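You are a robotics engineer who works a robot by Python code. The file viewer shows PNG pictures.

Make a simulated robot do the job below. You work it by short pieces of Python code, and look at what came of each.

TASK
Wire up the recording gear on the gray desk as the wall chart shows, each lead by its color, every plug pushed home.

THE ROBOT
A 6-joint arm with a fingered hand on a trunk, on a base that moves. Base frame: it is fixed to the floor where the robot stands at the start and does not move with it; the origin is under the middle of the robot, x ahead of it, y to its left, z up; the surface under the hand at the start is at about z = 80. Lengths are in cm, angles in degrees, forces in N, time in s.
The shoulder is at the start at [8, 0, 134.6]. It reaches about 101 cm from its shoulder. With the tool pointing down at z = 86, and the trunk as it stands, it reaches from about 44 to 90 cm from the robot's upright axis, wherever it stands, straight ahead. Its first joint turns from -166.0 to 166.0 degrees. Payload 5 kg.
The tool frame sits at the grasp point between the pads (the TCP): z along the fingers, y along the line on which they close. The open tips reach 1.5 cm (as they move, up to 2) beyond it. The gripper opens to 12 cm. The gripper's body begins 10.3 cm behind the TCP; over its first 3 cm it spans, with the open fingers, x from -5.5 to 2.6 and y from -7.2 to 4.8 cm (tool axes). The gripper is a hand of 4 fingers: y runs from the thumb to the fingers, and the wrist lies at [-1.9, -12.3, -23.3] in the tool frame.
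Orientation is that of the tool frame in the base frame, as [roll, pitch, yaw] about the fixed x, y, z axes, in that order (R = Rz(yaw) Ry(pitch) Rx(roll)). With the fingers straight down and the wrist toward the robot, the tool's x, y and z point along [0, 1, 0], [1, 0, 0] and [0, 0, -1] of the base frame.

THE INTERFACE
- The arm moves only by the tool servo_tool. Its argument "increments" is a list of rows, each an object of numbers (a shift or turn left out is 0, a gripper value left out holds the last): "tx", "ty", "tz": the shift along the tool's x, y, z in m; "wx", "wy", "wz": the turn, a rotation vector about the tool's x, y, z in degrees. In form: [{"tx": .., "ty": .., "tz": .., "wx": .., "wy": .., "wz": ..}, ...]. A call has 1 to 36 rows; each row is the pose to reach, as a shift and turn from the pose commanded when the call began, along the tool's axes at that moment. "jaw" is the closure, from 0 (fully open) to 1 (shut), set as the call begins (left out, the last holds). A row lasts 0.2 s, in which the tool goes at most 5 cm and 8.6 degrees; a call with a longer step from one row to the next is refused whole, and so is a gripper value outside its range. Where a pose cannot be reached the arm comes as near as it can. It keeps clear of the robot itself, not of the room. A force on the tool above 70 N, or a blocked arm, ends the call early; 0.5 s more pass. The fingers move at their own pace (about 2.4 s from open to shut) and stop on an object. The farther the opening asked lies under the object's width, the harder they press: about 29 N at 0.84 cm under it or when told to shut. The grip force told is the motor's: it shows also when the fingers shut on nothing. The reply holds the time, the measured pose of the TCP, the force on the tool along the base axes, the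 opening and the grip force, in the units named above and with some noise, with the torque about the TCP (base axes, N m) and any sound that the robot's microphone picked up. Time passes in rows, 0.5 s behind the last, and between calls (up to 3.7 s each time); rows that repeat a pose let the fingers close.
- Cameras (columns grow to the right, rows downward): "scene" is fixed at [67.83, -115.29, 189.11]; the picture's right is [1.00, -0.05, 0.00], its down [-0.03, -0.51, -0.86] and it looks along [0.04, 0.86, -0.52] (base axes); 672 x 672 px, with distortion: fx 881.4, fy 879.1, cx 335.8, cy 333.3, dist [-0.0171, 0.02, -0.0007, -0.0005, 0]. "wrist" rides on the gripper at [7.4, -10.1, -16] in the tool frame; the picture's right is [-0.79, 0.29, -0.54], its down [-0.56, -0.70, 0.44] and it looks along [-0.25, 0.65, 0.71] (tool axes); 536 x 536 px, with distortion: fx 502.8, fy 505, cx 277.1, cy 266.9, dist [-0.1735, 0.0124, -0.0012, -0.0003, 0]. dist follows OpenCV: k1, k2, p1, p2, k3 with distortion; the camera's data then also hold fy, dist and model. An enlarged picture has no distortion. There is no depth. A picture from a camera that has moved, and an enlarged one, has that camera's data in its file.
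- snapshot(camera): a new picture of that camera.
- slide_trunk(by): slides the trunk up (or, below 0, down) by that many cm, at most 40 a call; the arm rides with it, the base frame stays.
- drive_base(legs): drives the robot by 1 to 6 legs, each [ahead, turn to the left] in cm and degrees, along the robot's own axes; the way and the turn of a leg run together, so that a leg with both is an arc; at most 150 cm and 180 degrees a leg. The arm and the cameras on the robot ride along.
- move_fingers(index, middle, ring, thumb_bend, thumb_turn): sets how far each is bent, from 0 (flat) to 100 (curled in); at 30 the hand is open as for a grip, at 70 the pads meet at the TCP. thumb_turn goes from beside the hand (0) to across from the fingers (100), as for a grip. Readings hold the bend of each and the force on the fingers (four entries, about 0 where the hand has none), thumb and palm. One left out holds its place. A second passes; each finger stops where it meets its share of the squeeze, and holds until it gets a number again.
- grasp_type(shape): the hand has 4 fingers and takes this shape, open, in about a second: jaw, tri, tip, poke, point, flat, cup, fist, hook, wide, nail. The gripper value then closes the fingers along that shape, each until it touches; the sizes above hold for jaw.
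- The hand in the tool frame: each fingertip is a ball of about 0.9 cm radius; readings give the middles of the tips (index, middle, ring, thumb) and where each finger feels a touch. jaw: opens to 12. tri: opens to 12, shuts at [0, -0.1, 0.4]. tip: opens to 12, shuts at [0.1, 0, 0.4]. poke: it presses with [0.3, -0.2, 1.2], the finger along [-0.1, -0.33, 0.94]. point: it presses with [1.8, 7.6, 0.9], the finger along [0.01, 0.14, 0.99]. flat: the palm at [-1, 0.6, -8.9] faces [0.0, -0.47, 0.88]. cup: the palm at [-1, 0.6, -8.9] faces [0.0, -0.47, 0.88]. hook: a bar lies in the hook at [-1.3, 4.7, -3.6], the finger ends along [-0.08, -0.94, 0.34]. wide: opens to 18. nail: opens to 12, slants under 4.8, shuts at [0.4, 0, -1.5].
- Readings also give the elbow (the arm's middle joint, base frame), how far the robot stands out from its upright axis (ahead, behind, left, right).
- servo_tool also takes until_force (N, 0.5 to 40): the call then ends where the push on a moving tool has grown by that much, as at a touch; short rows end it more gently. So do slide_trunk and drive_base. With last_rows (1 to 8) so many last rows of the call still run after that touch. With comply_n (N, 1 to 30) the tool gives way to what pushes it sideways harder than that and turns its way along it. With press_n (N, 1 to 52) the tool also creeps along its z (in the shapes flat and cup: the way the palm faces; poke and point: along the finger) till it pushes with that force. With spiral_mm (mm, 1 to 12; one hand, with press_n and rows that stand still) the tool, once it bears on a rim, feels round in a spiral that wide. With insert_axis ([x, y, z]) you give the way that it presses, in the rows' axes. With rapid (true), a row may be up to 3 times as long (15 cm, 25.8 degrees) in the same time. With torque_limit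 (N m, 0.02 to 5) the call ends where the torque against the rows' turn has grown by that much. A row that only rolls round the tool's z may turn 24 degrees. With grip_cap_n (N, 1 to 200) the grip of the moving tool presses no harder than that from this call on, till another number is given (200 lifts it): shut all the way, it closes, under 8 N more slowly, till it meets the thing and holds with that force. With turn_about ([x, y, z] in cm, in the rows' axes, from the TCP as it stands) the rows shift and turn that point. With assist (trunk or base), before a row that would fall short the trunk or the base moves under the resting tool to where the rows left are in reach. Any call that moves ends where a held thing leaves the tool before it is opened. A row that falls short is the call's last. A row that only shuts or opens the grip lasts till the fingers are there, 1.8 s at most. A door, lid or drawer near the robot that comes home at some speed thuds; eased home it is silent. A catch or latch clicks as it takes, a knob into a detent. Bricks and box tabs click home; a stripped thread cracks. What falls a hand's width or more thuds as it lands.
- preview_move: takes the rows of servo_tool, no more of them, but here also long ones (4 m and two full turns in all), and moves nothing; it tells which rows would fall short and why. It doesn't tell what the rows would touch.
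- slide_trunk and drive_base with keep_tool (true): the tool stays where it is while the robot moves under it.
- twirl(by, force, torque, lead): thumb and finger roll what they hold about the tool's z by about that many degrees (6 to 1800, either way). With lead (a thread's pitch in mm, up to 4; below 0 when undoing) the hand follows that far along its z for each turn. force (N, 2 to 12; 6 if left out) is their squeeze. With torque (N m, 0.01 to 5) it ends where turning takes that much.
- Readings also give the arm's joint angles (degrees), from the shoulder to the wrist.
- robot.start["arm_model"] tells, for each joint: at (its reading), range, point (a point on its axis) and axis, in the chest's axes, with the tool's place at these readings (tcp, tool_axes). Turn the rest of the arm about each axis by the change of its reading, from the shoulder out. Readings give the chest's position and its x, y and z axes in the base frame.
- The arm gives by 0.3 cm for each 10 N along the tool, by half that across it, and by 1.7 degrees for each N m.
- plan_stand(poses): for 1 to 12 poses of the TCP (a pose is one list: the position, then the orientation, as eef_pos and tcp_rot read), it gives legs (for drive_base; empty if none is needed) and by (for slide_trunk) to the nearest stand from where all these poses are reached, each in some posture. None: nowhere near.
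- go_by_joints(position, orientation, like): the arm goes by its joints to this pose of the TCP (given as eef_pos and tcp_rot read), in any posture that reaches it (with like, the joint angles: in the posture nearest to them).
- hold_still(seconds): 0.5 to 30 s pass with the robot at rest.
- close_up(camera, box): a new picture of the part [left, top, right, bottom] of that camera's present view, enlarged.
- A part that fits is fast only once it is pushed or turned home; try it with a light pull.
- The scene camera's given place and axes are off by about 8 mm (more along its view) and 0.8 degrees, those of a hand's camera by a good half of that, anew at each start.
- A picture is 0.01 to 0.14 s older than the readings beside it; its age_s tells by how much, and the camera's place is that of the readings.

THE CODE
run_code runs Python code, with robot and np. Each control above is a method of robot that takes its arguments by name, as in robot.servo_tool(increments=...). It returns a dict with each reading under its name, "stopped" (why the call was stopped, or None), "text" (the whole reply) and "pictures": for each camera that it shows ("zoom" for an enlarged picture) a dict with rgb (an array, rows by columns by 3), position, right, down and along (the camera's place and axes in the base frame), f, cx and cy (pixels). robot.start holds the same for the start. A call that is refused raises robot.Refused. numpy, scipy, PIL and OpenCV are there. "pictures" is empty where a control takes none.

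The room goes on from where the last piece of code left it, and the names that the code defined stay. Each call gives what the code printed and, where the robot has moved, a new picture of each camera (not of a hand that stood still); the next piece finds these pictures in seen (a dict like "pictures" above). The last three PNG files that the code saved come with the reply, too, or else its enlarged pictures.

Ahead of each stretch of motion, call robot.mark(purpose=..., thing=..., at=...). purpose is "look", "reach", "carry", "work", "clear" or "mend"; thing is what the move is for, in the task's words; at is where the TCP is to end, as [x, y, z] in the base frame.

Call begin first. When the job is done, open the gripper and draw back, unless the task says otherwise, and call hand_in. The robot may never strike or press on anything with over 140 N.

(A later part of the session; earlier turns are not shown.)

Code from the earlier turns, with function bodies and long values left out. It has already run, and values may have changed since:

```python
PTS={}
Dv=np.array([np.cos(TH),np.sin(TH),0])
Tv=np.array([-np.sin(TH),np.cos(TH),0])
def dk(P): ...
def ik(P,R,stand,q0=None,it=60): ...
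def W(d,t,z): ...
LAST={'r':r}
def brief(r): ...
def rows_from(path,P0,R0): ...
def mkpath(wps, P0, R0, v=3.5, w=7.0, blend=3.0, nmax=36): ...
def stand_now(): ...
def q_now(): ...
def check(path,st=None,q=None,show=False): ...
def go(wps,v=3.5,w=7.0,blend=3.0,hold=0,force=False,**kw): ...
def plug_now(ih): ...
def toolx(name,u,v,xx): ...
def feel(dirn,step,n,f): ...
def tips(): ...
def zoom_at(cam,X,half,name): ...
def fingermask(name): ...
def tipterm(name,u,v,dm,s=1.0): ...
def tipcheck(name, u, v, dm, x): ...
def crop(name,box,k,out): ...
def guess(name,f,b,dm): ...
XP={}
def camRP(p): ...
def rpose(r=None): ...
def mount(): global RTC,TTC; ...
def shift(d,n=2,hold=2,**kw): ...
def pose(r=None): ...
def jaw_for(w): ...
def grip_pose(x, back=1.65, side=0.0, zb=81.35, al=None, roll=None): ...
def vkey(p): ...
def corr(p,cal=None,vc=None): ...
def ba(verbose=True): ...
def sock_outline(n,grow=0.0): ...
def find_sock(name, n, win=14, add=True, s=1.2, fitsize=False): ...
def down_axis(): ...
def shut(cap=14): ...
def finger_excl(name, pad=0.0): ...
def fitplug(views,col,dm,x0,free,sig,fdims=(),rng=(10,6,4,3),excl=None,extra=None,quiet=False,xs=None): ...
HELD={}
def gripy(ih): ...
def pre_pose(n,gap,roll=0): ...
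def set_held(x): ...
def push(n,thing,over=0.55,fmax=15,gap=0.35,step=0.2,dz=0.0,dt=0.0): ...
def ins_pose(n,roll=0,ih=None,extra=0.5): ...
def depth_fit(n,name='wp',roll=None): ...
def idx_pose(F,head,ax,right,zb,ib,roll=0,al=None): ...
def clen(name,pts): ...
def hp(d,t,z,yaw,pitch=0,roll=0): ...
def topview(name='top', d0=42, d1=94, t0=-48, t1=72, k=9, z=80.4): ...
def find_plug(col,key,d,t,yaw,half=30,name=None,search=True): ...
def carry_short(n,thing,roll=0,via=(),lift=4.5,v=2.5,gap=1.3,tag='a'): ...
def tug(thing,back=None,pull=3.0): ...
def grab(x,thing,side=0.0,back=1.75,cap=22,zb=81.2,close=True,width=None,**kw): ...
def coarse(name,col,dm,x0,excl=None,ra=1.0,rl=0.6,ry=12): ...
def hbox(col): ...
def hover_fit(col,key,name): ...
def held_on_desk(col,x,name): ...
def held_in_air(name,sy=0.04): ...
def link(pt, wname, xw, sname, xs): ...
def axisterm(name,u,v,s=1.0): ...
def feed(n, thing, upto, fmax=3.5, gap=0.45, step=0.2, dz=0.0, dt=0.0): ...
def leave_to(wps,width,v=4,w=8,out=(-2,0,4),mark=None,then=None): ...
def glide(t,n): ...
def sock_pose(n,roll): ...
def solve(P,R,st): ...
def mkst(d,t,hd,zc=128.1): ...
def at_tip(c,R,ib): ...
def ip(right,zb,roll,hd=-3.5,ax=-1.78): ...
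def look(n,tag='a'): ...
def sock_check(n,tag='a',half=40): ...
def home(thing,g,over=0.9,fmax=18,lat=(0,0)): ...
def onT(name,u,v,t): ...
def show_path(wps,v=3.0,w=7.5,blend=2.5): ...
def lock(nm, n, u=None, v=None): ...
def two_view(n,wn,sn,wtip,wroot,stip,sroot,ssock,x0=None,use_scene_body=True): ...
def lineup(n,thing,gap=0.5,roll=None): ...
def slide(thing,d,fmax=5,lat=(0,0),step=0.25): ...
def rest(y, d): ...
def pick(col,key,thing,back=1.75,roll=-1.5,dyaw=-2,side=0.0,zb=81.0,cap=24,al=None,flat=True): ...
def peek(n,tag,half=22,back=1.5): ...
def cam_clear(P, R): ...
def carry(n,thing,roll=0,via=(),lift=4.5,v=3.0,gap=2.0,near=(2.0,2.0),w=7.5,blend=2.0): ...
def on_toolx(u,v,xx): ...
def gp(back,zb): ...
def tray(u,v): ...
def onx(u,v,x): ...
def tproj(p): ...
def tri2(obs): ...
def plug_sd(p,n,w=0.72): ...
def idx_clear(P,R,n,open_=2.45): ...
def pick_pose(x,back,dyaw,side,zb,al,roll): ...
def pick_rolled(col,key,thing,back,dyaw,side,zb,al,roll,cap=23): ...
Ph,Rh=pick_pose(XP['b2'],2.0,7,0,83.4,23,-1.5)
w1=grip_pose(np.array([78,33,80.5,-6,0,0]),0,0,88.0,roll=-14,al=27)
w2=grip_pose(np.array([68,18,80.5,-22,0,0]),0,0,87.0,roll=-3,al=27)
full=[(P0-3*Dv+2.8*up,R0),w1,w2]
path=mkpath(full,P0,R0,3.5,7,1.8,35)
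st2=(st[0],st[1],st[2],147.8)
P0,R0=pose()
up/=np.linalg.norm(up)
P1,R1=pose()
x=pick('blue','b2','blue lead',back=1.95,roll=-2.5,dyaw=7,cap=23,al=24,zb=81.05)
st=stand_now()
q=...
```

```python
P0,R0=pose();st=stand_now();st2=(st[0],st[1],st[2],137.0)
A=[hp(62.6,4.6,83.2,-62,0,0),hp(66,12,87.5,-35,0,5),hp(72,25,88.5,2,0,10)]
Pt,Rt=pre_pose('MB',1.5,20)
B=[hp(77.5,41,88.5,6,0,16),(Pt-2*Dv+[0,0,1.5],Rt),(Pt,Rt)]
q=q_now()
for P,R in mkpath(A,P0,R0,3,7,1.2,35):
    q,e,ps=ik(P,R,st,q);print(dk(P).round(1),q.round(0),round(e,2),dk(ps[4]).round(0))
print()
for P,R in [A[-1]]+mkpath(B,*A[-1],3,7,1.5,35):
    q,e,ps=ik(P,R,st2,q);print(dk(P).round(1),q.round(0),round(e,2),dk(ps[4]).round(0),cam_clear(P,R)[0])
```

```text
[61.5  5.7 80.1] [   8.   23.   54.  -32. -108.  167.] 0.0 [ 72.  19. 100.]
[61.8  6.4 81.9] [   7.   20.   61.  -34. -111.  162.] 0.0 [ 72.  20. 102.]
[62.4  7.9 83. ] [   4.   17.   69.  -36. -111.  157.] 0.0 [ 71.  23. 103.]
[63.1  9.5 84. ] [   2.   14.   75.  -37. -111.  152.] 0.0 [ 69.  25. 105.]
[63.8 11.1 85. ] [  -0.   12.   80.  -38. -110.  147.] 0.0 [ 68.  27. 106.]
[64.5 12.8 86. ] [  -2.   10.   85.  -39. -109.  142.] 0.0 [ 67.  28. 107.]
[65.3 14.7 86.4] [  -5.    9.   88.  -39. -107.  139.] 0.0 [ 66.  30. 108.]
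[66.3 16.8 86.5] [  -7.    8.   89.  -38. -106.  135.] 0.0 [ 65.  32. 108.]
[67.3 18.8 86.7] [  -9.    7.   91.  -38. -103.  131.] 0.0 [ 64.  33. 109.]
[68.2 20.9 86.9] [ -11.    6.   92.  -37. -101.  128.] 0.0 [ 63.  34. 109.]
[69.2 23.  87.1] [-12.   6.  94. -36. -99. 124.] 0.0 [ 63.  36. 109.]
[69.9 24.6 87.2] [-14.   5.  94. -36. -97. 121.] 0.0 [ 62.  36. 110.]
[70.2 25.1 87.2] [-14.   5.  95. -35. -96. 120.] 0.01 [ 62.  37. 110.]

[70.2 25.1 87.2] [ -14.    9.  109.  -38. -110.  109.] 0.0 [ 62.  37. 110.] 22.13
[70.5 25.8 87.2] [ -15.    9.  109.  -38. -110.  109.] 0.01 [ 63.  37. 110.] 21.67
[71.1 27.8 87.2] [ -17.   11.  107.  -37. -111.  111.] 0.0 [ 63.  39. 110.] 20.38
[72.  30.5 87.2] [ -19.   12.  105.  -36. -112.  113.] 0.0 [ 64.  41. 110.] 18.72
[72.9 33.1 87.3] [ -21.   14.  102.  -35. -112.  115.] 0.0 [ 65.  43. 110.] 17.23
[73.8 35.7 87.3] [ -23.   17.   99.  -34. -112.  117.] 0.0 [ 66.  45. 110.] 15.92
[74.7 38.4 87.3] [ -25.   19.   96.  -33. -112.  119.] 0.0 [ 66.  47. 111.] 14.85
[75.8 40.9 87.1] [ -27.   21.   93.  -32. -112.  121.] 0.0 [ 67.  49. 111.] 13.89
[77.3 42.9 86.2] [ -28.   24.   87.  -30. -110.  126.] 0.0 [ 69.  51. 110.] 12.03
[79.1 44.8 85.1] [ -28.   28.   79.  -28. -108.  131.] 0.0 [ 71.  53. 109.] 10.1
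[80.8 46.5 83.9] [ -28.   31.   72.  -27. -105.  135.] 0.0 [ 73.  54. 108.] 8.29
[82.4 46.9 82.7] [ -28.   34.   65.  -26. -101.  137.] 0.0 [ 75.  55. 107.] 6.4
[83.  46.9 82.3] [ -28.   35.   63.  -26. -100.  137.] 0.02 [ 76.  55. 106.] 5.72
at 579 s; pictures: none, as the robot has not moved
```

```python
robot.mark(purpose='carry',thing='blue lead',at=[float(a) for a in Pt])
r=go(A,v=3,w=7,blend=1.2);tips()
r=brief(robot.slide_trunk(by=137.3-stand_now()[3],keep_tool=True));print(stand_now())
assert LAST['r']['gripper_width']>0.5
r=go(B,v=2.6,w=6.5,blend=1.5,hold=1);tips()
topview('top',42,94,-25,72,10)
wn,sn=peek('MB','a',half=24,back=2.5)
```

```text
t 582.5 stop: None | DTz [70.23 25.24 86.99] rot [-172.0, -21.0, 0.8] | F(DTz) [-0.7   0.11 -0.1 ] w 0.92 gf 10.6 q [-14.3, 5.7, 0.0, 94.0, -35.5, -96.0, 120.0]
   > touch: [[0.45, 0.6, -1.35], -, -, [0.27, -0.87, -1.51]]
   > joints allow a turn about the tool's z of: [60.0, -90.0]
tips [[69.78, 23.82, 88.4], [70.41, 26.63, 88.98]] [0.44, 1.21, -1.5] [0.49, -1.72, -1.7] [8.8, 0.1, 0.0, 0.1, 8.8, 0.1]
touch [[69.98, 24.41, 88.35], None, None, [70.1, 25.87, 88.62]]
t 584.7 stop: None | DTz [70.23 25.27 87.14] rot [-172.1, -21.0, 0.7] | F(DTz) [-0.22 -0.04 -0.4 ] w 0.92 gf 10.4 q [-14.3, 8.8, 0.0, 108.1, -38.0, -109.9, 109.4]
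   > touch: [[0.28, 0.61, -1.28], -, -, [0.18, -0.9, -1.59]]
(5.21, 29.79, np.float64(16.020946580080047), 137.27)
t 587.9 stop: None | DTz [82.85 46.87 82.15] rot [-162.0, -17.5, -4.6] | F(DTz) [-0.11  0.66 -0.6 ] w 0.71 gf 10.7 q [-27.9, 34.9, 0.0, 62.0, -25.7, -99.4, 137.8]
   > touch: [[0.4, 0.43, -1.24], -, -, [0.33, -0.97, -1.39]]
   > joints allow a turn about the tool's z of: [40.0, -290.0]
tips [[82.56, 45.35, 83.25], [82.95, 48.02, 84.17]] [0.61, 1.24, -1.44] [0.3, -1.59, -1.63] [11.8, 0.0, 0.1, 0.1, 11.8, 0.0]
touch [[82.66, 46.2, 83.25], None, None, [82.9, 47.49, 83.77]]
rigid [84.68 46.57 83.33 -0.13 -0.21 19.99]
at 588 s; pictures: scene, wrist, sc_MBa.png, air_MBa_o.png, sc_MBa_o.png
```

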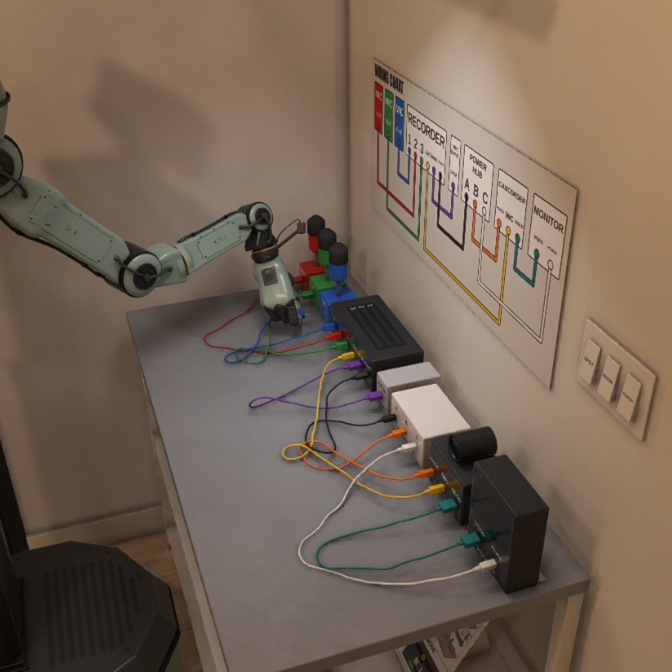

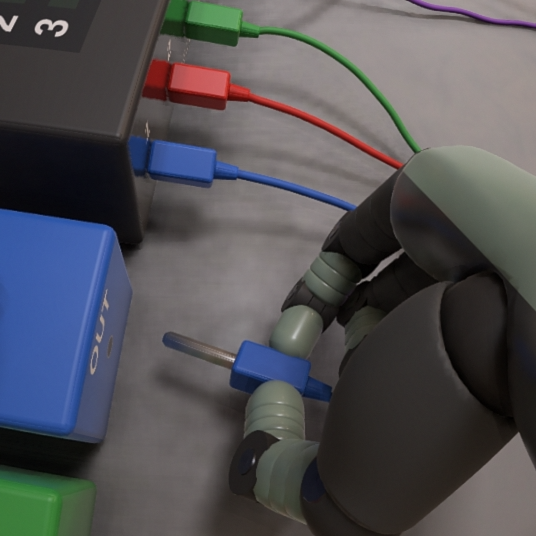

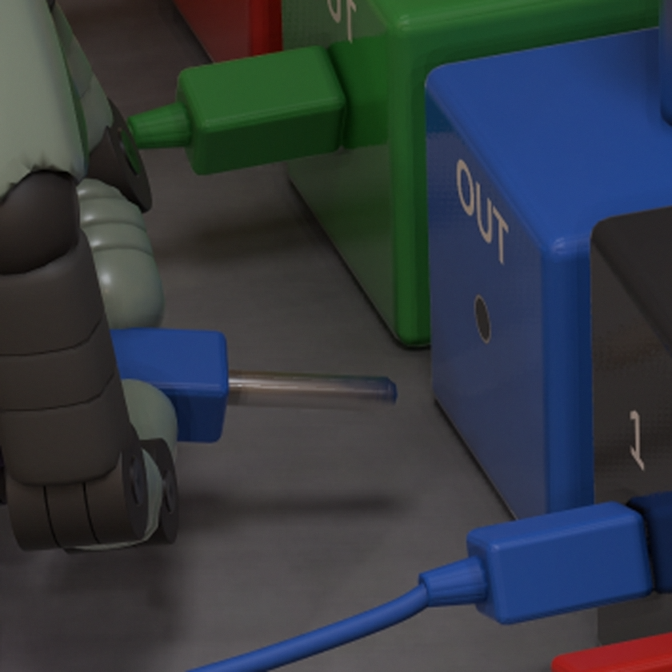

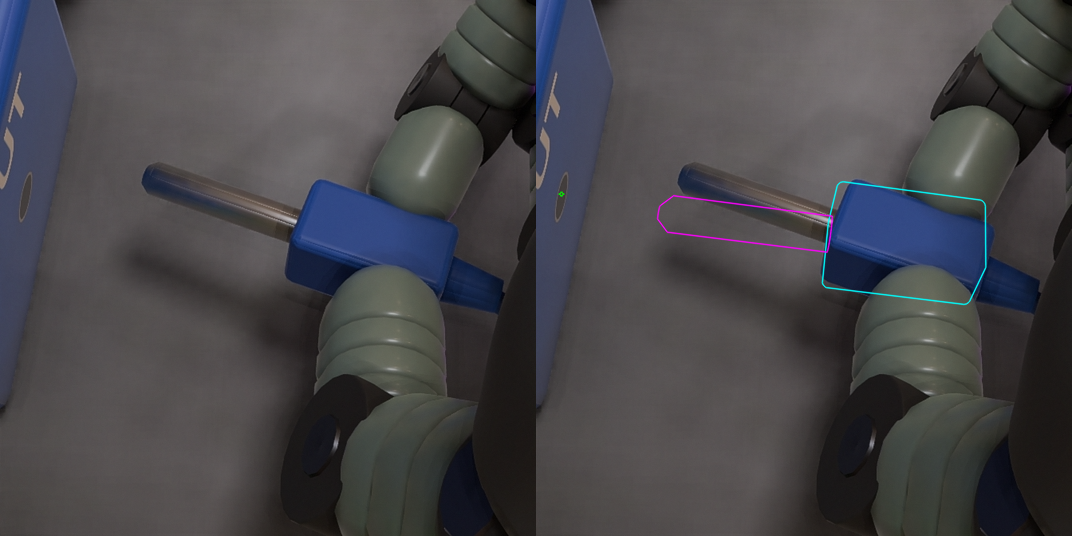

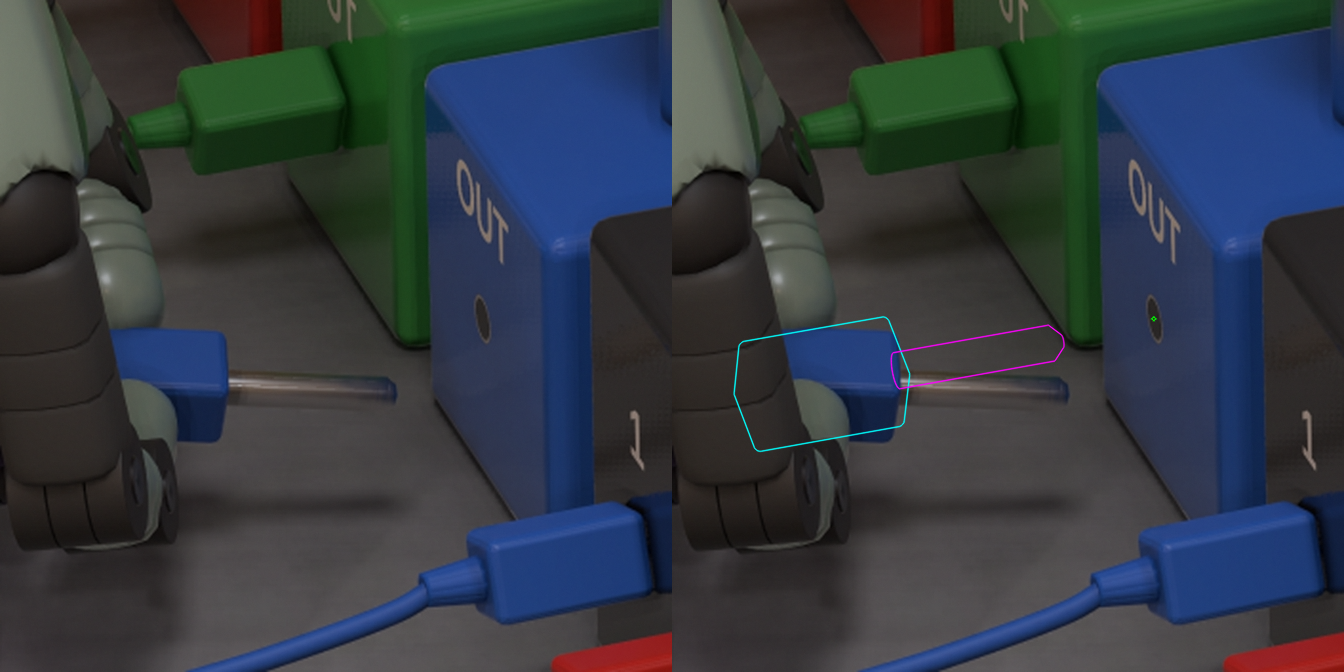

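```python
lock(wn,'MB',26,197)
x0=plug_now(HELD['ih']);x0[3]-=15;x0[4]-=5;x0[1]-=0.2;x0[0]-=0.15;x0[2]-=0.15
xg=two_view('MB',wn,sn,(161,182),(292,224),(380,392),(232,386),(483,318.5),x0=x0)
for ro in(20,15,10,5):
    Pi,Ri=ins_pose('MB',ro,extra=0.4);q,e,ps=solve(Pi,Ri,stand_now());print(ro,cam_clear(Pi,Ri),idx_clear(Pi,Ri,'R1',2.0),q.round(0),round(e,2))
```

```text
lock [ 0.03 -0.05  0.01] resid [-0.  0.]
scene offset [1.66 0.17]
fit [ 84.6   46.36  83.16 -12.71  -7.22  21.09] {} n [44] med 0.25 sd [0.01, 0.01, 0.02, 0.39, 0.52, 1.97]
resid [-0.8 -0.6 -0.7 -0.4  0.2 -0.1 -1.4] tip [87.5  45.7  82.78] socket [89.33 46.49 83.48]
20 (np.float64(4.22), array([ 87.8,  51.4, 102. ])) (array([0.25, 1.14]), np.float64(0.52)) [-26.  35.  60. -30. -86. 128.] 0.0
15 (np.float64(3.39), array([ 87.8,  53. , 101.5])) (array([0.6, 1.5]), np.float64(0.52)) [-28.  36.  56. -34. -86. 129.] 0.0
10 (np.float64(2.86), array([ 87.8,  54.5, 100.8])) (array([1.04, 1.95]), np.float64(0.52)) [-29.  38.  51. -39. -87. 131.] 0.01
5 (np.float64(2.72), array([ 87.8,  56. , 100.1])) (array([1.51, 2.45]), np.float64(0.52)) [-31.  40.  45. -43. -87. 133.] 0.0
at 588 s; pictures: air_MBa_o.png, sc_MBa_o.png
```

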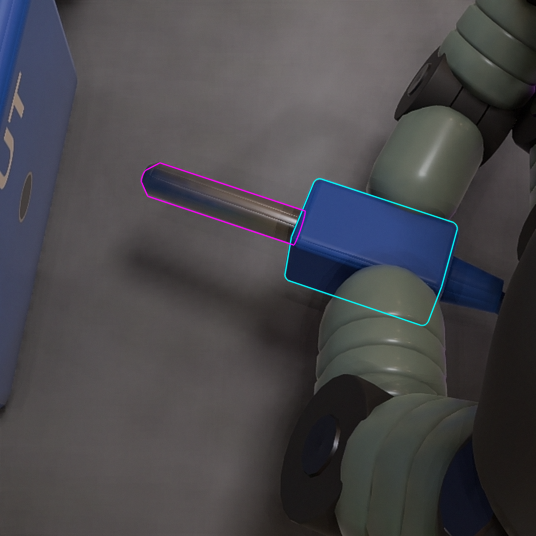

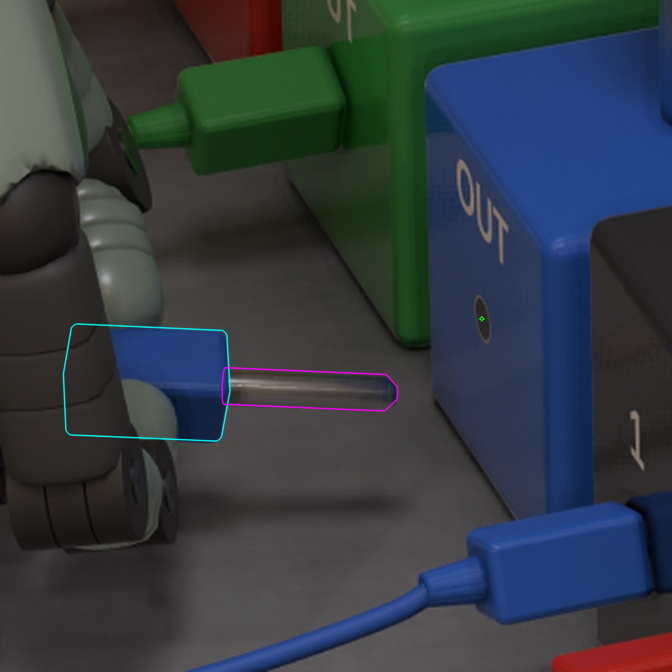

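```python
Pt,Rt=pre_pose('MB',0.5,12);robot.mark(purpose='carry',thing='blue lead',at=[float(a) for a in Pt])
go([(Pt,Rt)],v=0.6,w=4,hold=1);tips()
wn,sn=peek('MB','b',half=20,back=2.0)
```

```text
t 589.7 stop: None | DTz [84.28 46.37 82.14] rot [-170.8, -25.9, 12.2] | F(DTz) [-0.84  0.67  0.1 ] w 0.75 gf 10.3 q [-30.4, 31.0, 0.0, 64.7, -37.0, -91.3, 128.4]
   > touch: [[0.47, 0.43, -1.28], -, -, [0.24, -1.0, -1.46]]
   > joints allow a turn about the tool's z of: [50.0, -280.0]
tips [[84.03, 44.98, 83.4], [83.94, 47.9, 84.0]] [0.46, 1.29, -1.39] [0.43, -1.68, -1.6] [10.5, 0.0, 0.1, 0.1, 10.5, 0.0]
touch [[84.1, 45.85, 83.43], None, None, [83.83, 47.26, 83.7]]
rigid [85.9  46.46 83.42  0.14  0.09 11.93]
at 590 s; pictures: scene, wrist, sc_MBb.png, air_MBb_o.png, sc_MBb_o.png
```

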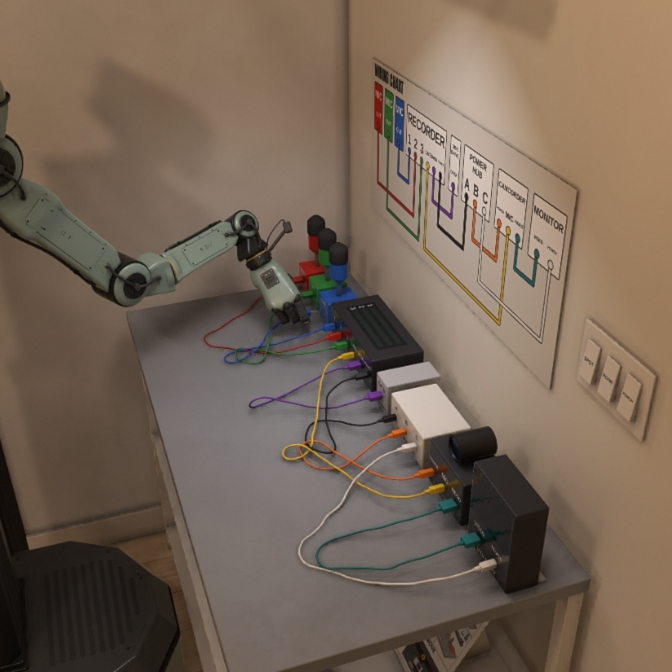

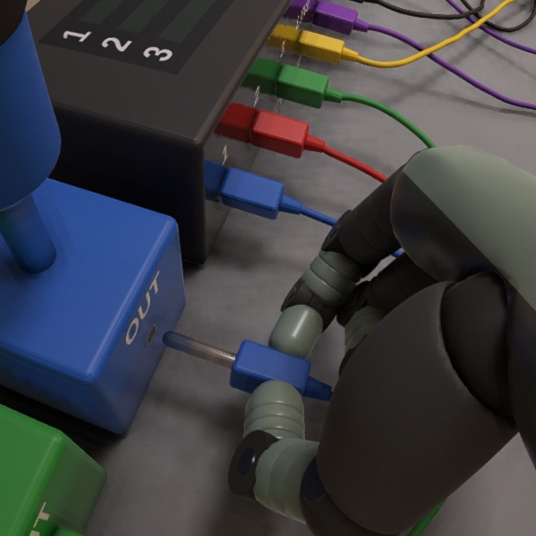

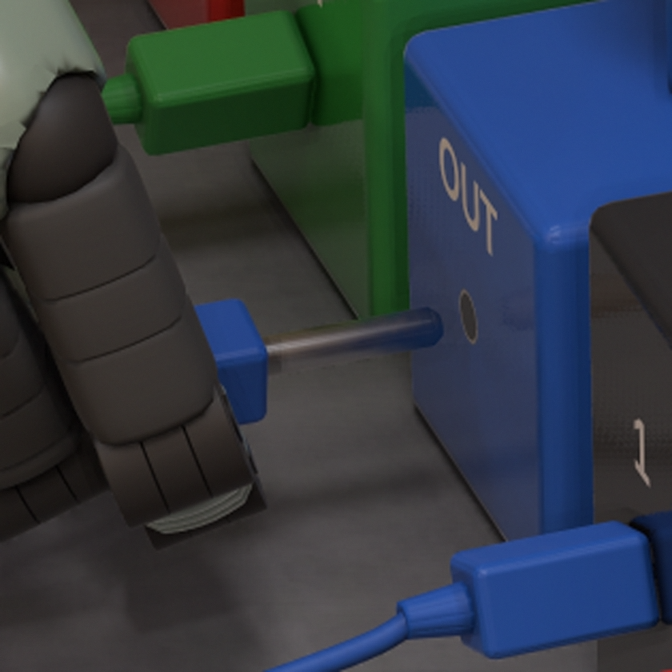

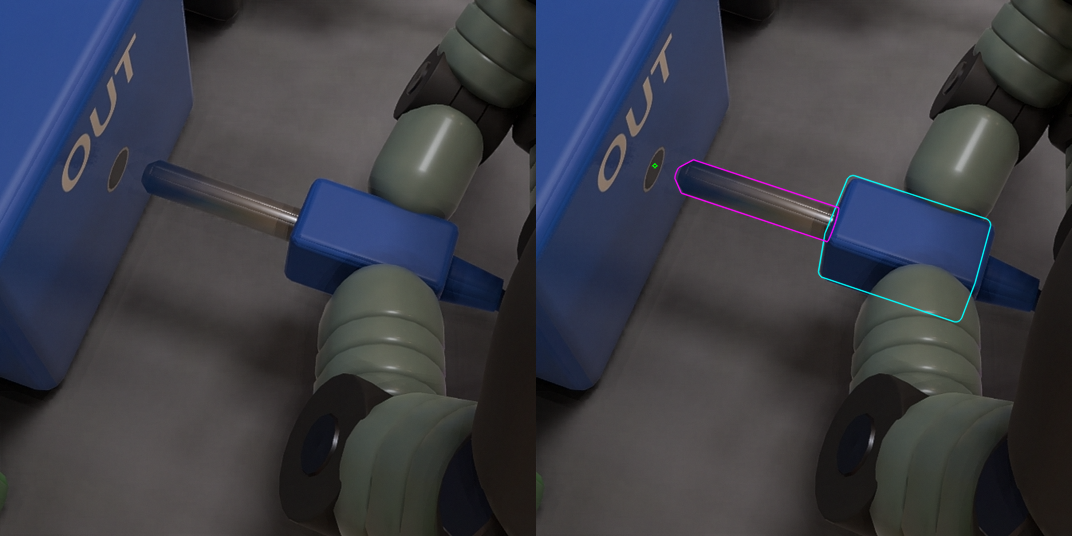

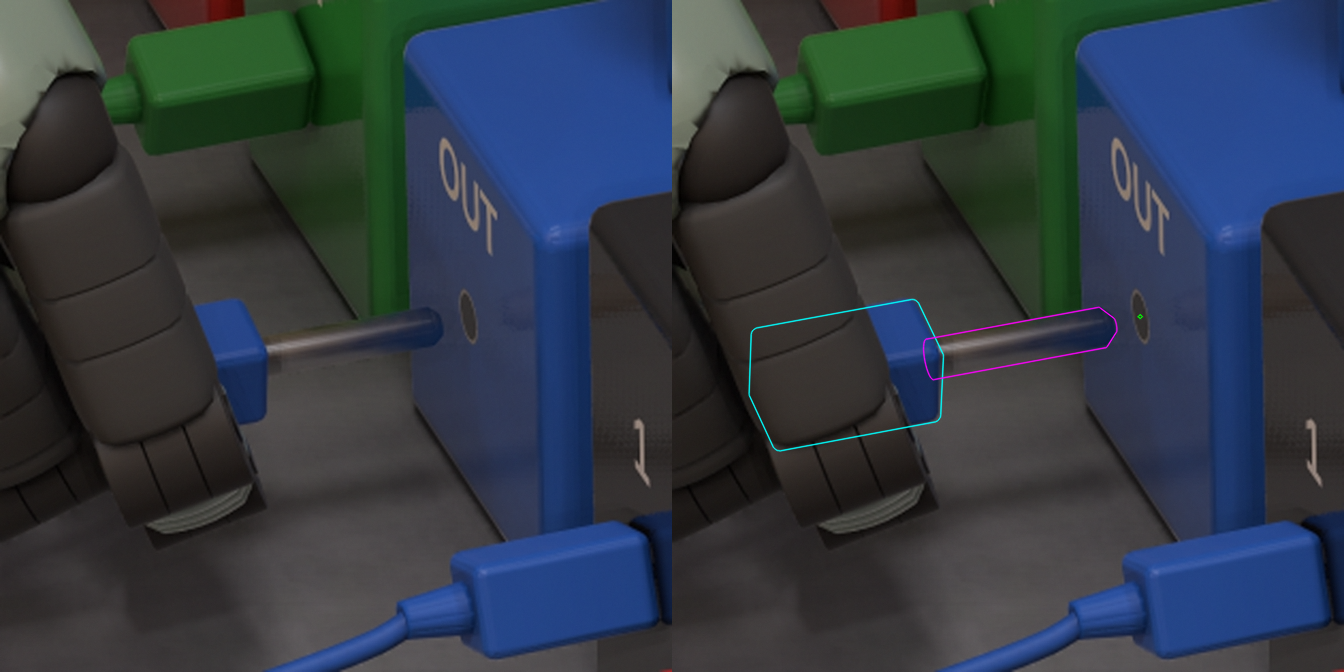

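```python
r=slide('blue lead',2.8,fmax=4,lat=(0.09,0.04),step=0.25)
wn,sn=peek('MB','c',half=20,back=2.0)
```

```text
t 592.2 stop: stopped in row 10: the force on the tool changed by as much as was asked; the commanded pose now lies on the row's line, as far along as the tool got | DTz [86.08 46.38 82.39] rot [-170.8, -25.8, 12.1] | F(DTz) [0.72 0.31 0.3 ] w 0.75 gf 18.7 q [-29.6, 33.8, 0.0, 59.9, -37.0, -89.3, 129.1]
   > touch: [[0.31, 0.62, -1.08], -, -, [0.29, -0.9, -1.18]]
   > joints allow a turn about the tool's z of: [50.0, -280.0]
   > stopped in row 10: the force on the tool changed by as much as was asked; the commanded pose now lies on the row's line, as far along as the tool got
tips [[86.06, 45.1, 83.67], [85.77, 47.84, 84.18]] [0.69, 1.18, -1.34] [0.45, -1.6, -1.58] [18.2, 0.1, 0.0, 0.0, 18.8, 0.0]
touch [[85.84, 45.72, 83.35], None, None, [85.79, 47.21, 83.65]]
rigid [87.7  46.48 83.62  0.11  0.13 11.9 ] went 1.80
rigid [87.7  46.48 83.62  0.11  0.13 11.9 ]
at 592 s; pictures: scene, wrist, sc_MBc.png, air_MBc_o.png, sc_MBc_o.png
```

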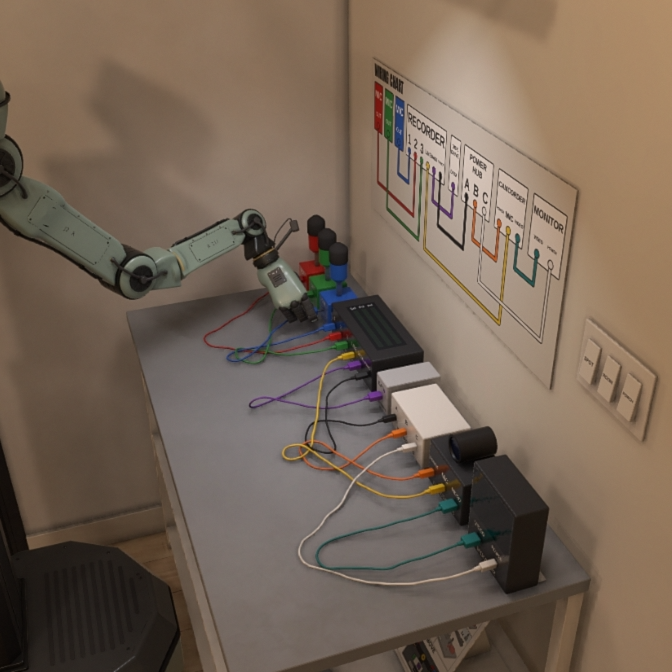

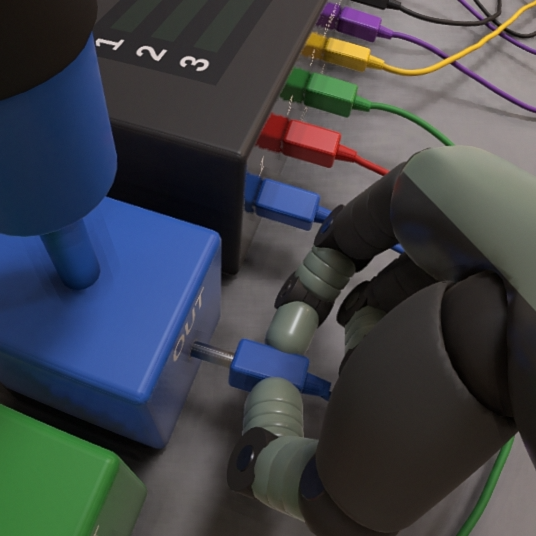

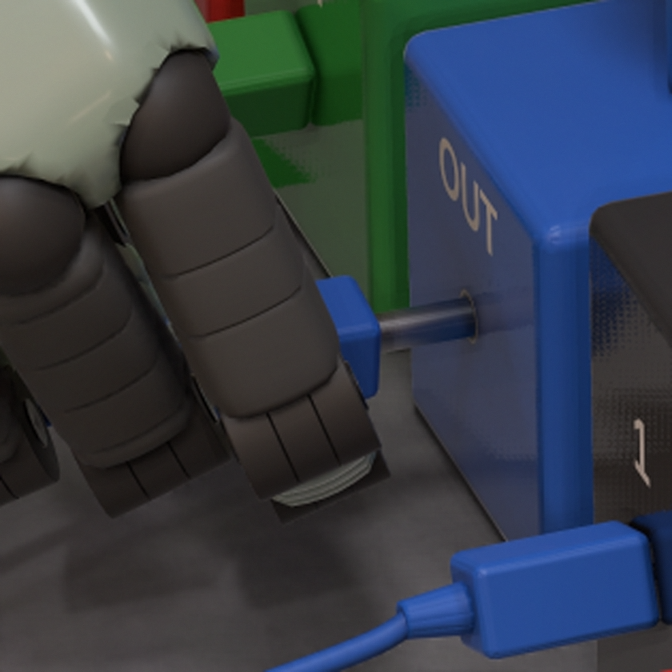

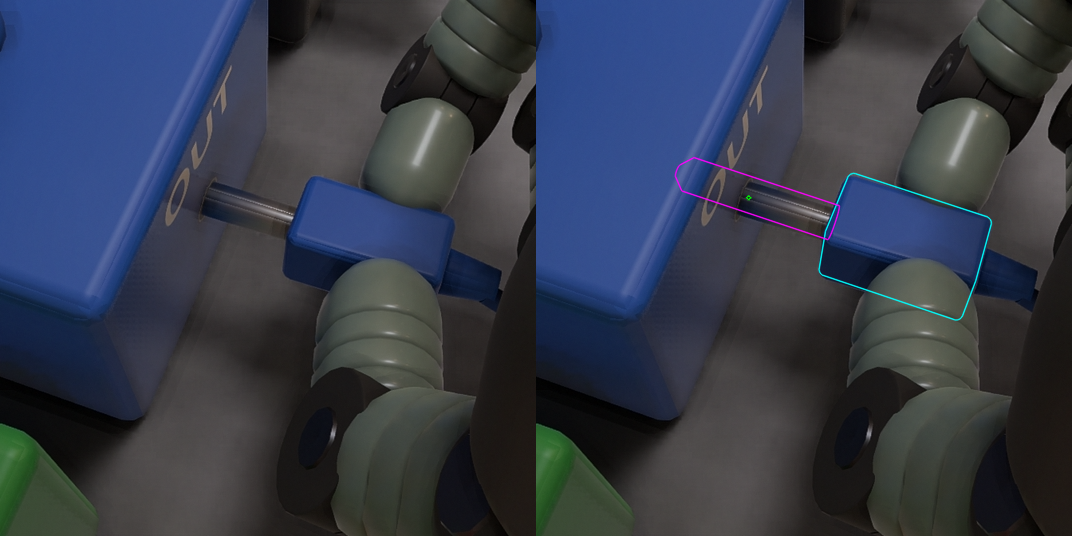

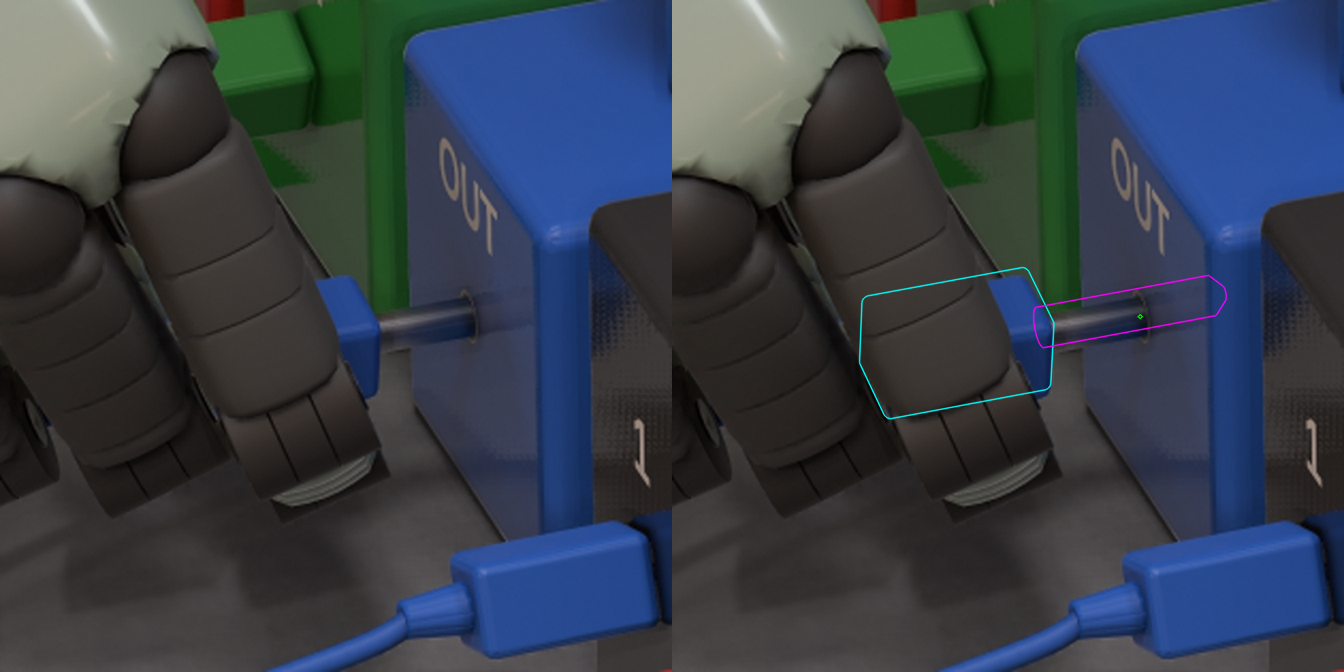

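```python
ok=home('blue lead',1.6,over=1.0,fmax=16);print(ok)
if ok: r=tug('blue lead')
wn,sn=peek('MB','d',half=20,back=2.0)
```

```text
t 595.1 stop: None | DTz [87.94 46.5  82.31] rot [-171.0, -25.8, 12.0] | F(DTz) [-15.25  -1.04   0.8 ] w 0.72 gf 22.9 q [-28.7, 37.7, 0.0, 52.7, -37.0, -86.5, 130.3]
   > touch: [[0.06, 0.61, -0.82], -, -, [-0.1, -0.9, -1.13]]
   > joints allow a turn about the tool's z of: [50.0, -100.0]
   > heard: snap
tips [[87.75, 45.17, 83.64], [87.45, 47.81, 84.07]] [0.49, 1.14, -1.44] [0.2, -1.53, -1.64] [22.4, 0.0, 0.0, 0.1, 21.9, 0.0]
touch [[87.65, 45.8, 82.97], None, None, [87.39, 47.27, 83.39]]
plug if rigid [89.63 46.5  83.57 -0.1   0.   11.79]
True
t 596.6 stop: None | DTz [87.77 46.49 82.37] rot [-170.8, -25.7, 12.3] | F(DTz) [ 3.4   0.54 -0.1 ] w 0.72 gf 18.0 q [-28.9, 36.7, 0.0, 54.8, -37.0, -87.0, 129.7]
   > mean force: [1.62, 1.39, 0.0]
   > touch: [[0.29, 0.57, -1.1], -, -, [0.19, -1.03, -1.26]]
   > joints allow a turn about the tool's z of: [50.0, -100.0]
rigid [89.36 46.51 83.57  0.24  0.03 11.91]
at 597 s; pictures: scene, wrist, sc_MBd.png, air_MBd_o.png, sc_MBd_o.png
```

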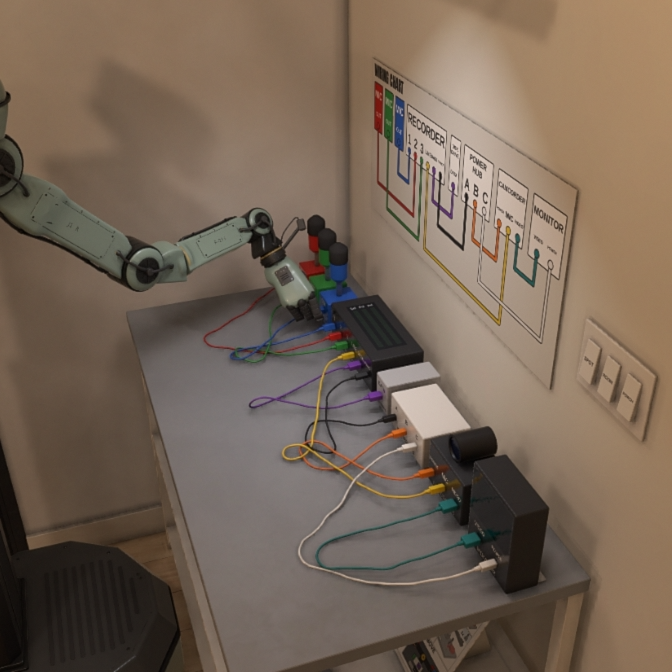

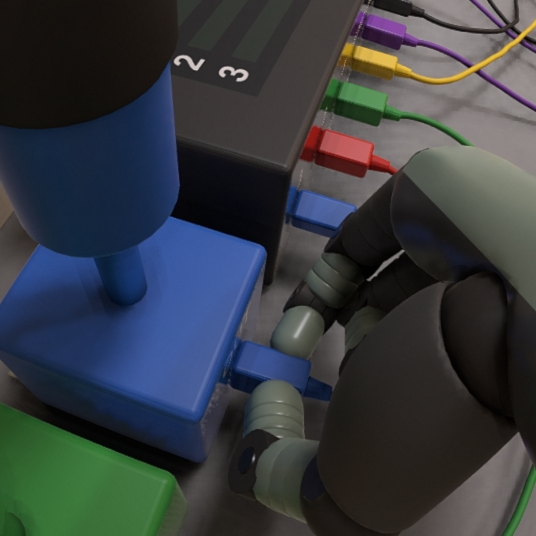

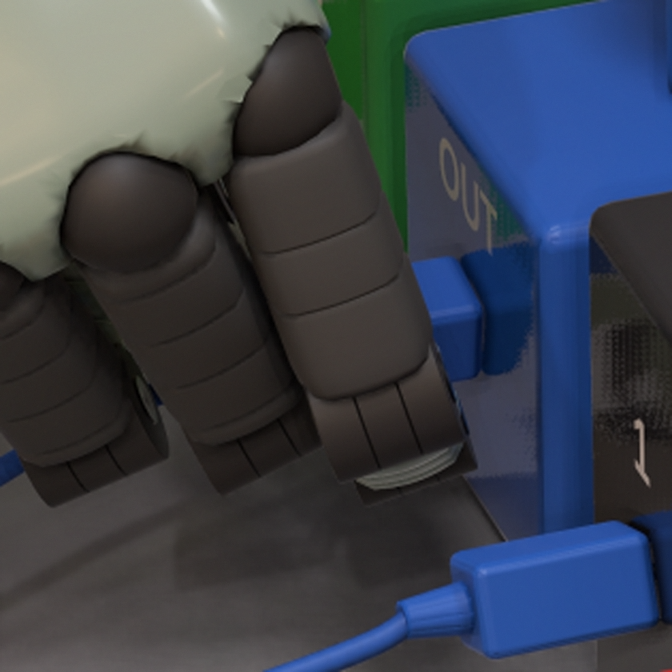

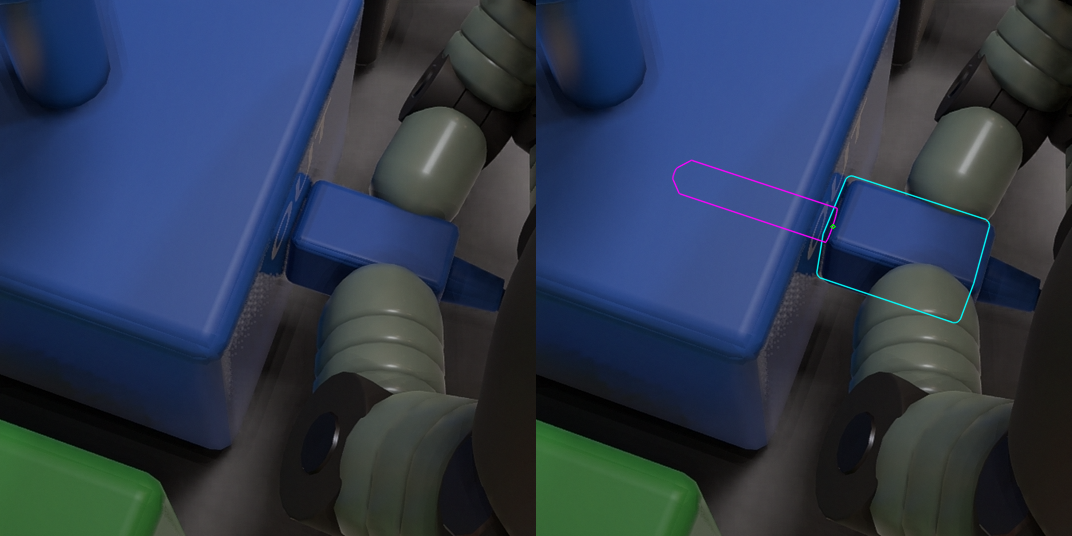

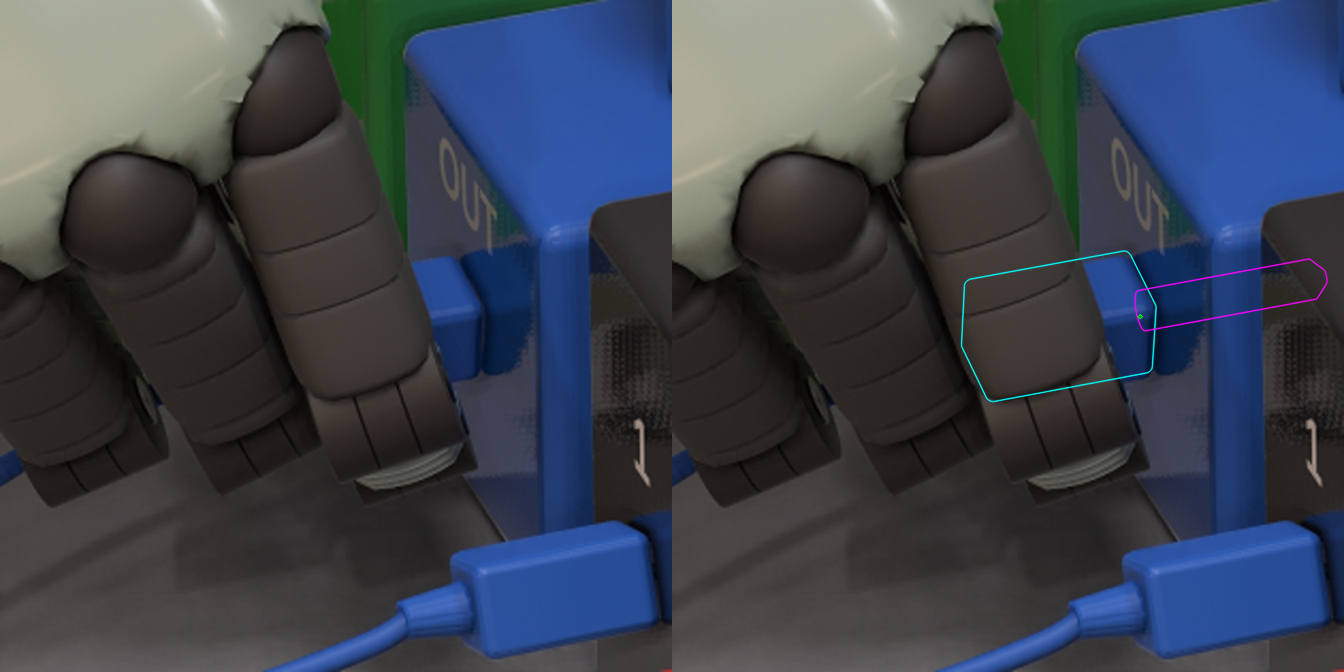

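```python
P0,R0=pose();up=-R0[:,2]-(-R0[:,2]@Dv)*Dv;up/=np.linalg.norm(up)
Pe,Re=grip_pose(np.array([68,38,80.5,38,0,0]),0,0,99,roll=4,al=30)
mid=(P0-5*Dv+6*up,R0)
path=mkpath([(P0-2*Dv+3*up,R0),mid,(Pe,Re)],P0,R0,3,7,1.5,35);print(check(path)[0],[cam_clear(P,R)[0] for P,R in path[:4]])
pv=robot.preview_move(increments=rows_from(path,P0,R0));print(pv['text'][:200])
assert pv['text'].startswith('every row')
robot.mark(purpose='clear',thing='blue lead',at=[float(a) for a in Pe])
brief(robot.servo_tool(increments=[dict(tx=0)],jaw=jaw_for(2.3)))
P1,R1=pose()
r=go([(P1-2*Dv+3*up,R1),mid],v=3,w=7,blend=1.5)
r=go([(Pe,Re)],v=3,w=6,jaw=0.0,hold=3);tips()
zoom_at('scene',W(88,55,84),42,'f1');zoom_at('scene',W(88,27,84),48,'f2');zoom_at('scene',W(88,1,84),52,'f3')
```

```text
0.018499692645386798 [np.float64(4.13), np.float64(6.23), np.float64(9.09), np.float64(12.2)]
every row is in reach
fingertips at the last pose, as now bent (base frame): [[55.2, 55.5, 98.9], [51.9, 52.7, 103.0], [50.4, 50.9, 102.6], [52.8, 57.0, 99.2]]
t 598.1 stop: None | DTz [87.63 46.5  82.29] rot [-170.7, -25.7, 12.1] | F(DTz) [ 0.2  -0.37 -0.6 ] w 2.49 gf 0.1 q [-28.9, 36.6, 0.0, 55.0, -37.0, -87.1, 129.7]
   > mean force: [0.69, 0.27, 0.13]
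   > joints allow a turn about the tool's z of: [50.0, -100.0]
t 599.6 stop: None | DTz [82.69 45.74 88.31] rot [-170.8, -25.9, 12.1] | F(DTz) [ 0.31 -0.72  0.2 ] w 2.39 gf 0.1 q [-30.6, 28.9, 0.0, 78.4, -37.8, -100.6, 121.5]
   > joints allow a turn about the tool's z of: [60.0, -280.0]
t 602.0 stop: None | DTz [68.57 38.14 97.51] rot [-175.0, -30.0, 52.3] | F(DTz) [-0.15  0.88  0.  ] w 10.9 gf 0.0 q [-21.7, 1.5, 0.0, 132.7, -24.1, -97.1, 73.1]
   > mean force: [0.21, -0.2, 0.26]
   > joints allow a turn about the tool's z of: [20.0, -160.0]
tips [[72.77, 32.89, 96.73], [64.23, 43.71, 97.9]] [0.01, 6.78, 0.3] [0.02, -7.05, 0.18] [0.1, 0.0, 0.0, 0.1, 0.0, 0.0]
at 603 s; pictures: scene, wrist, f1.png, f2.png, f3.png
```

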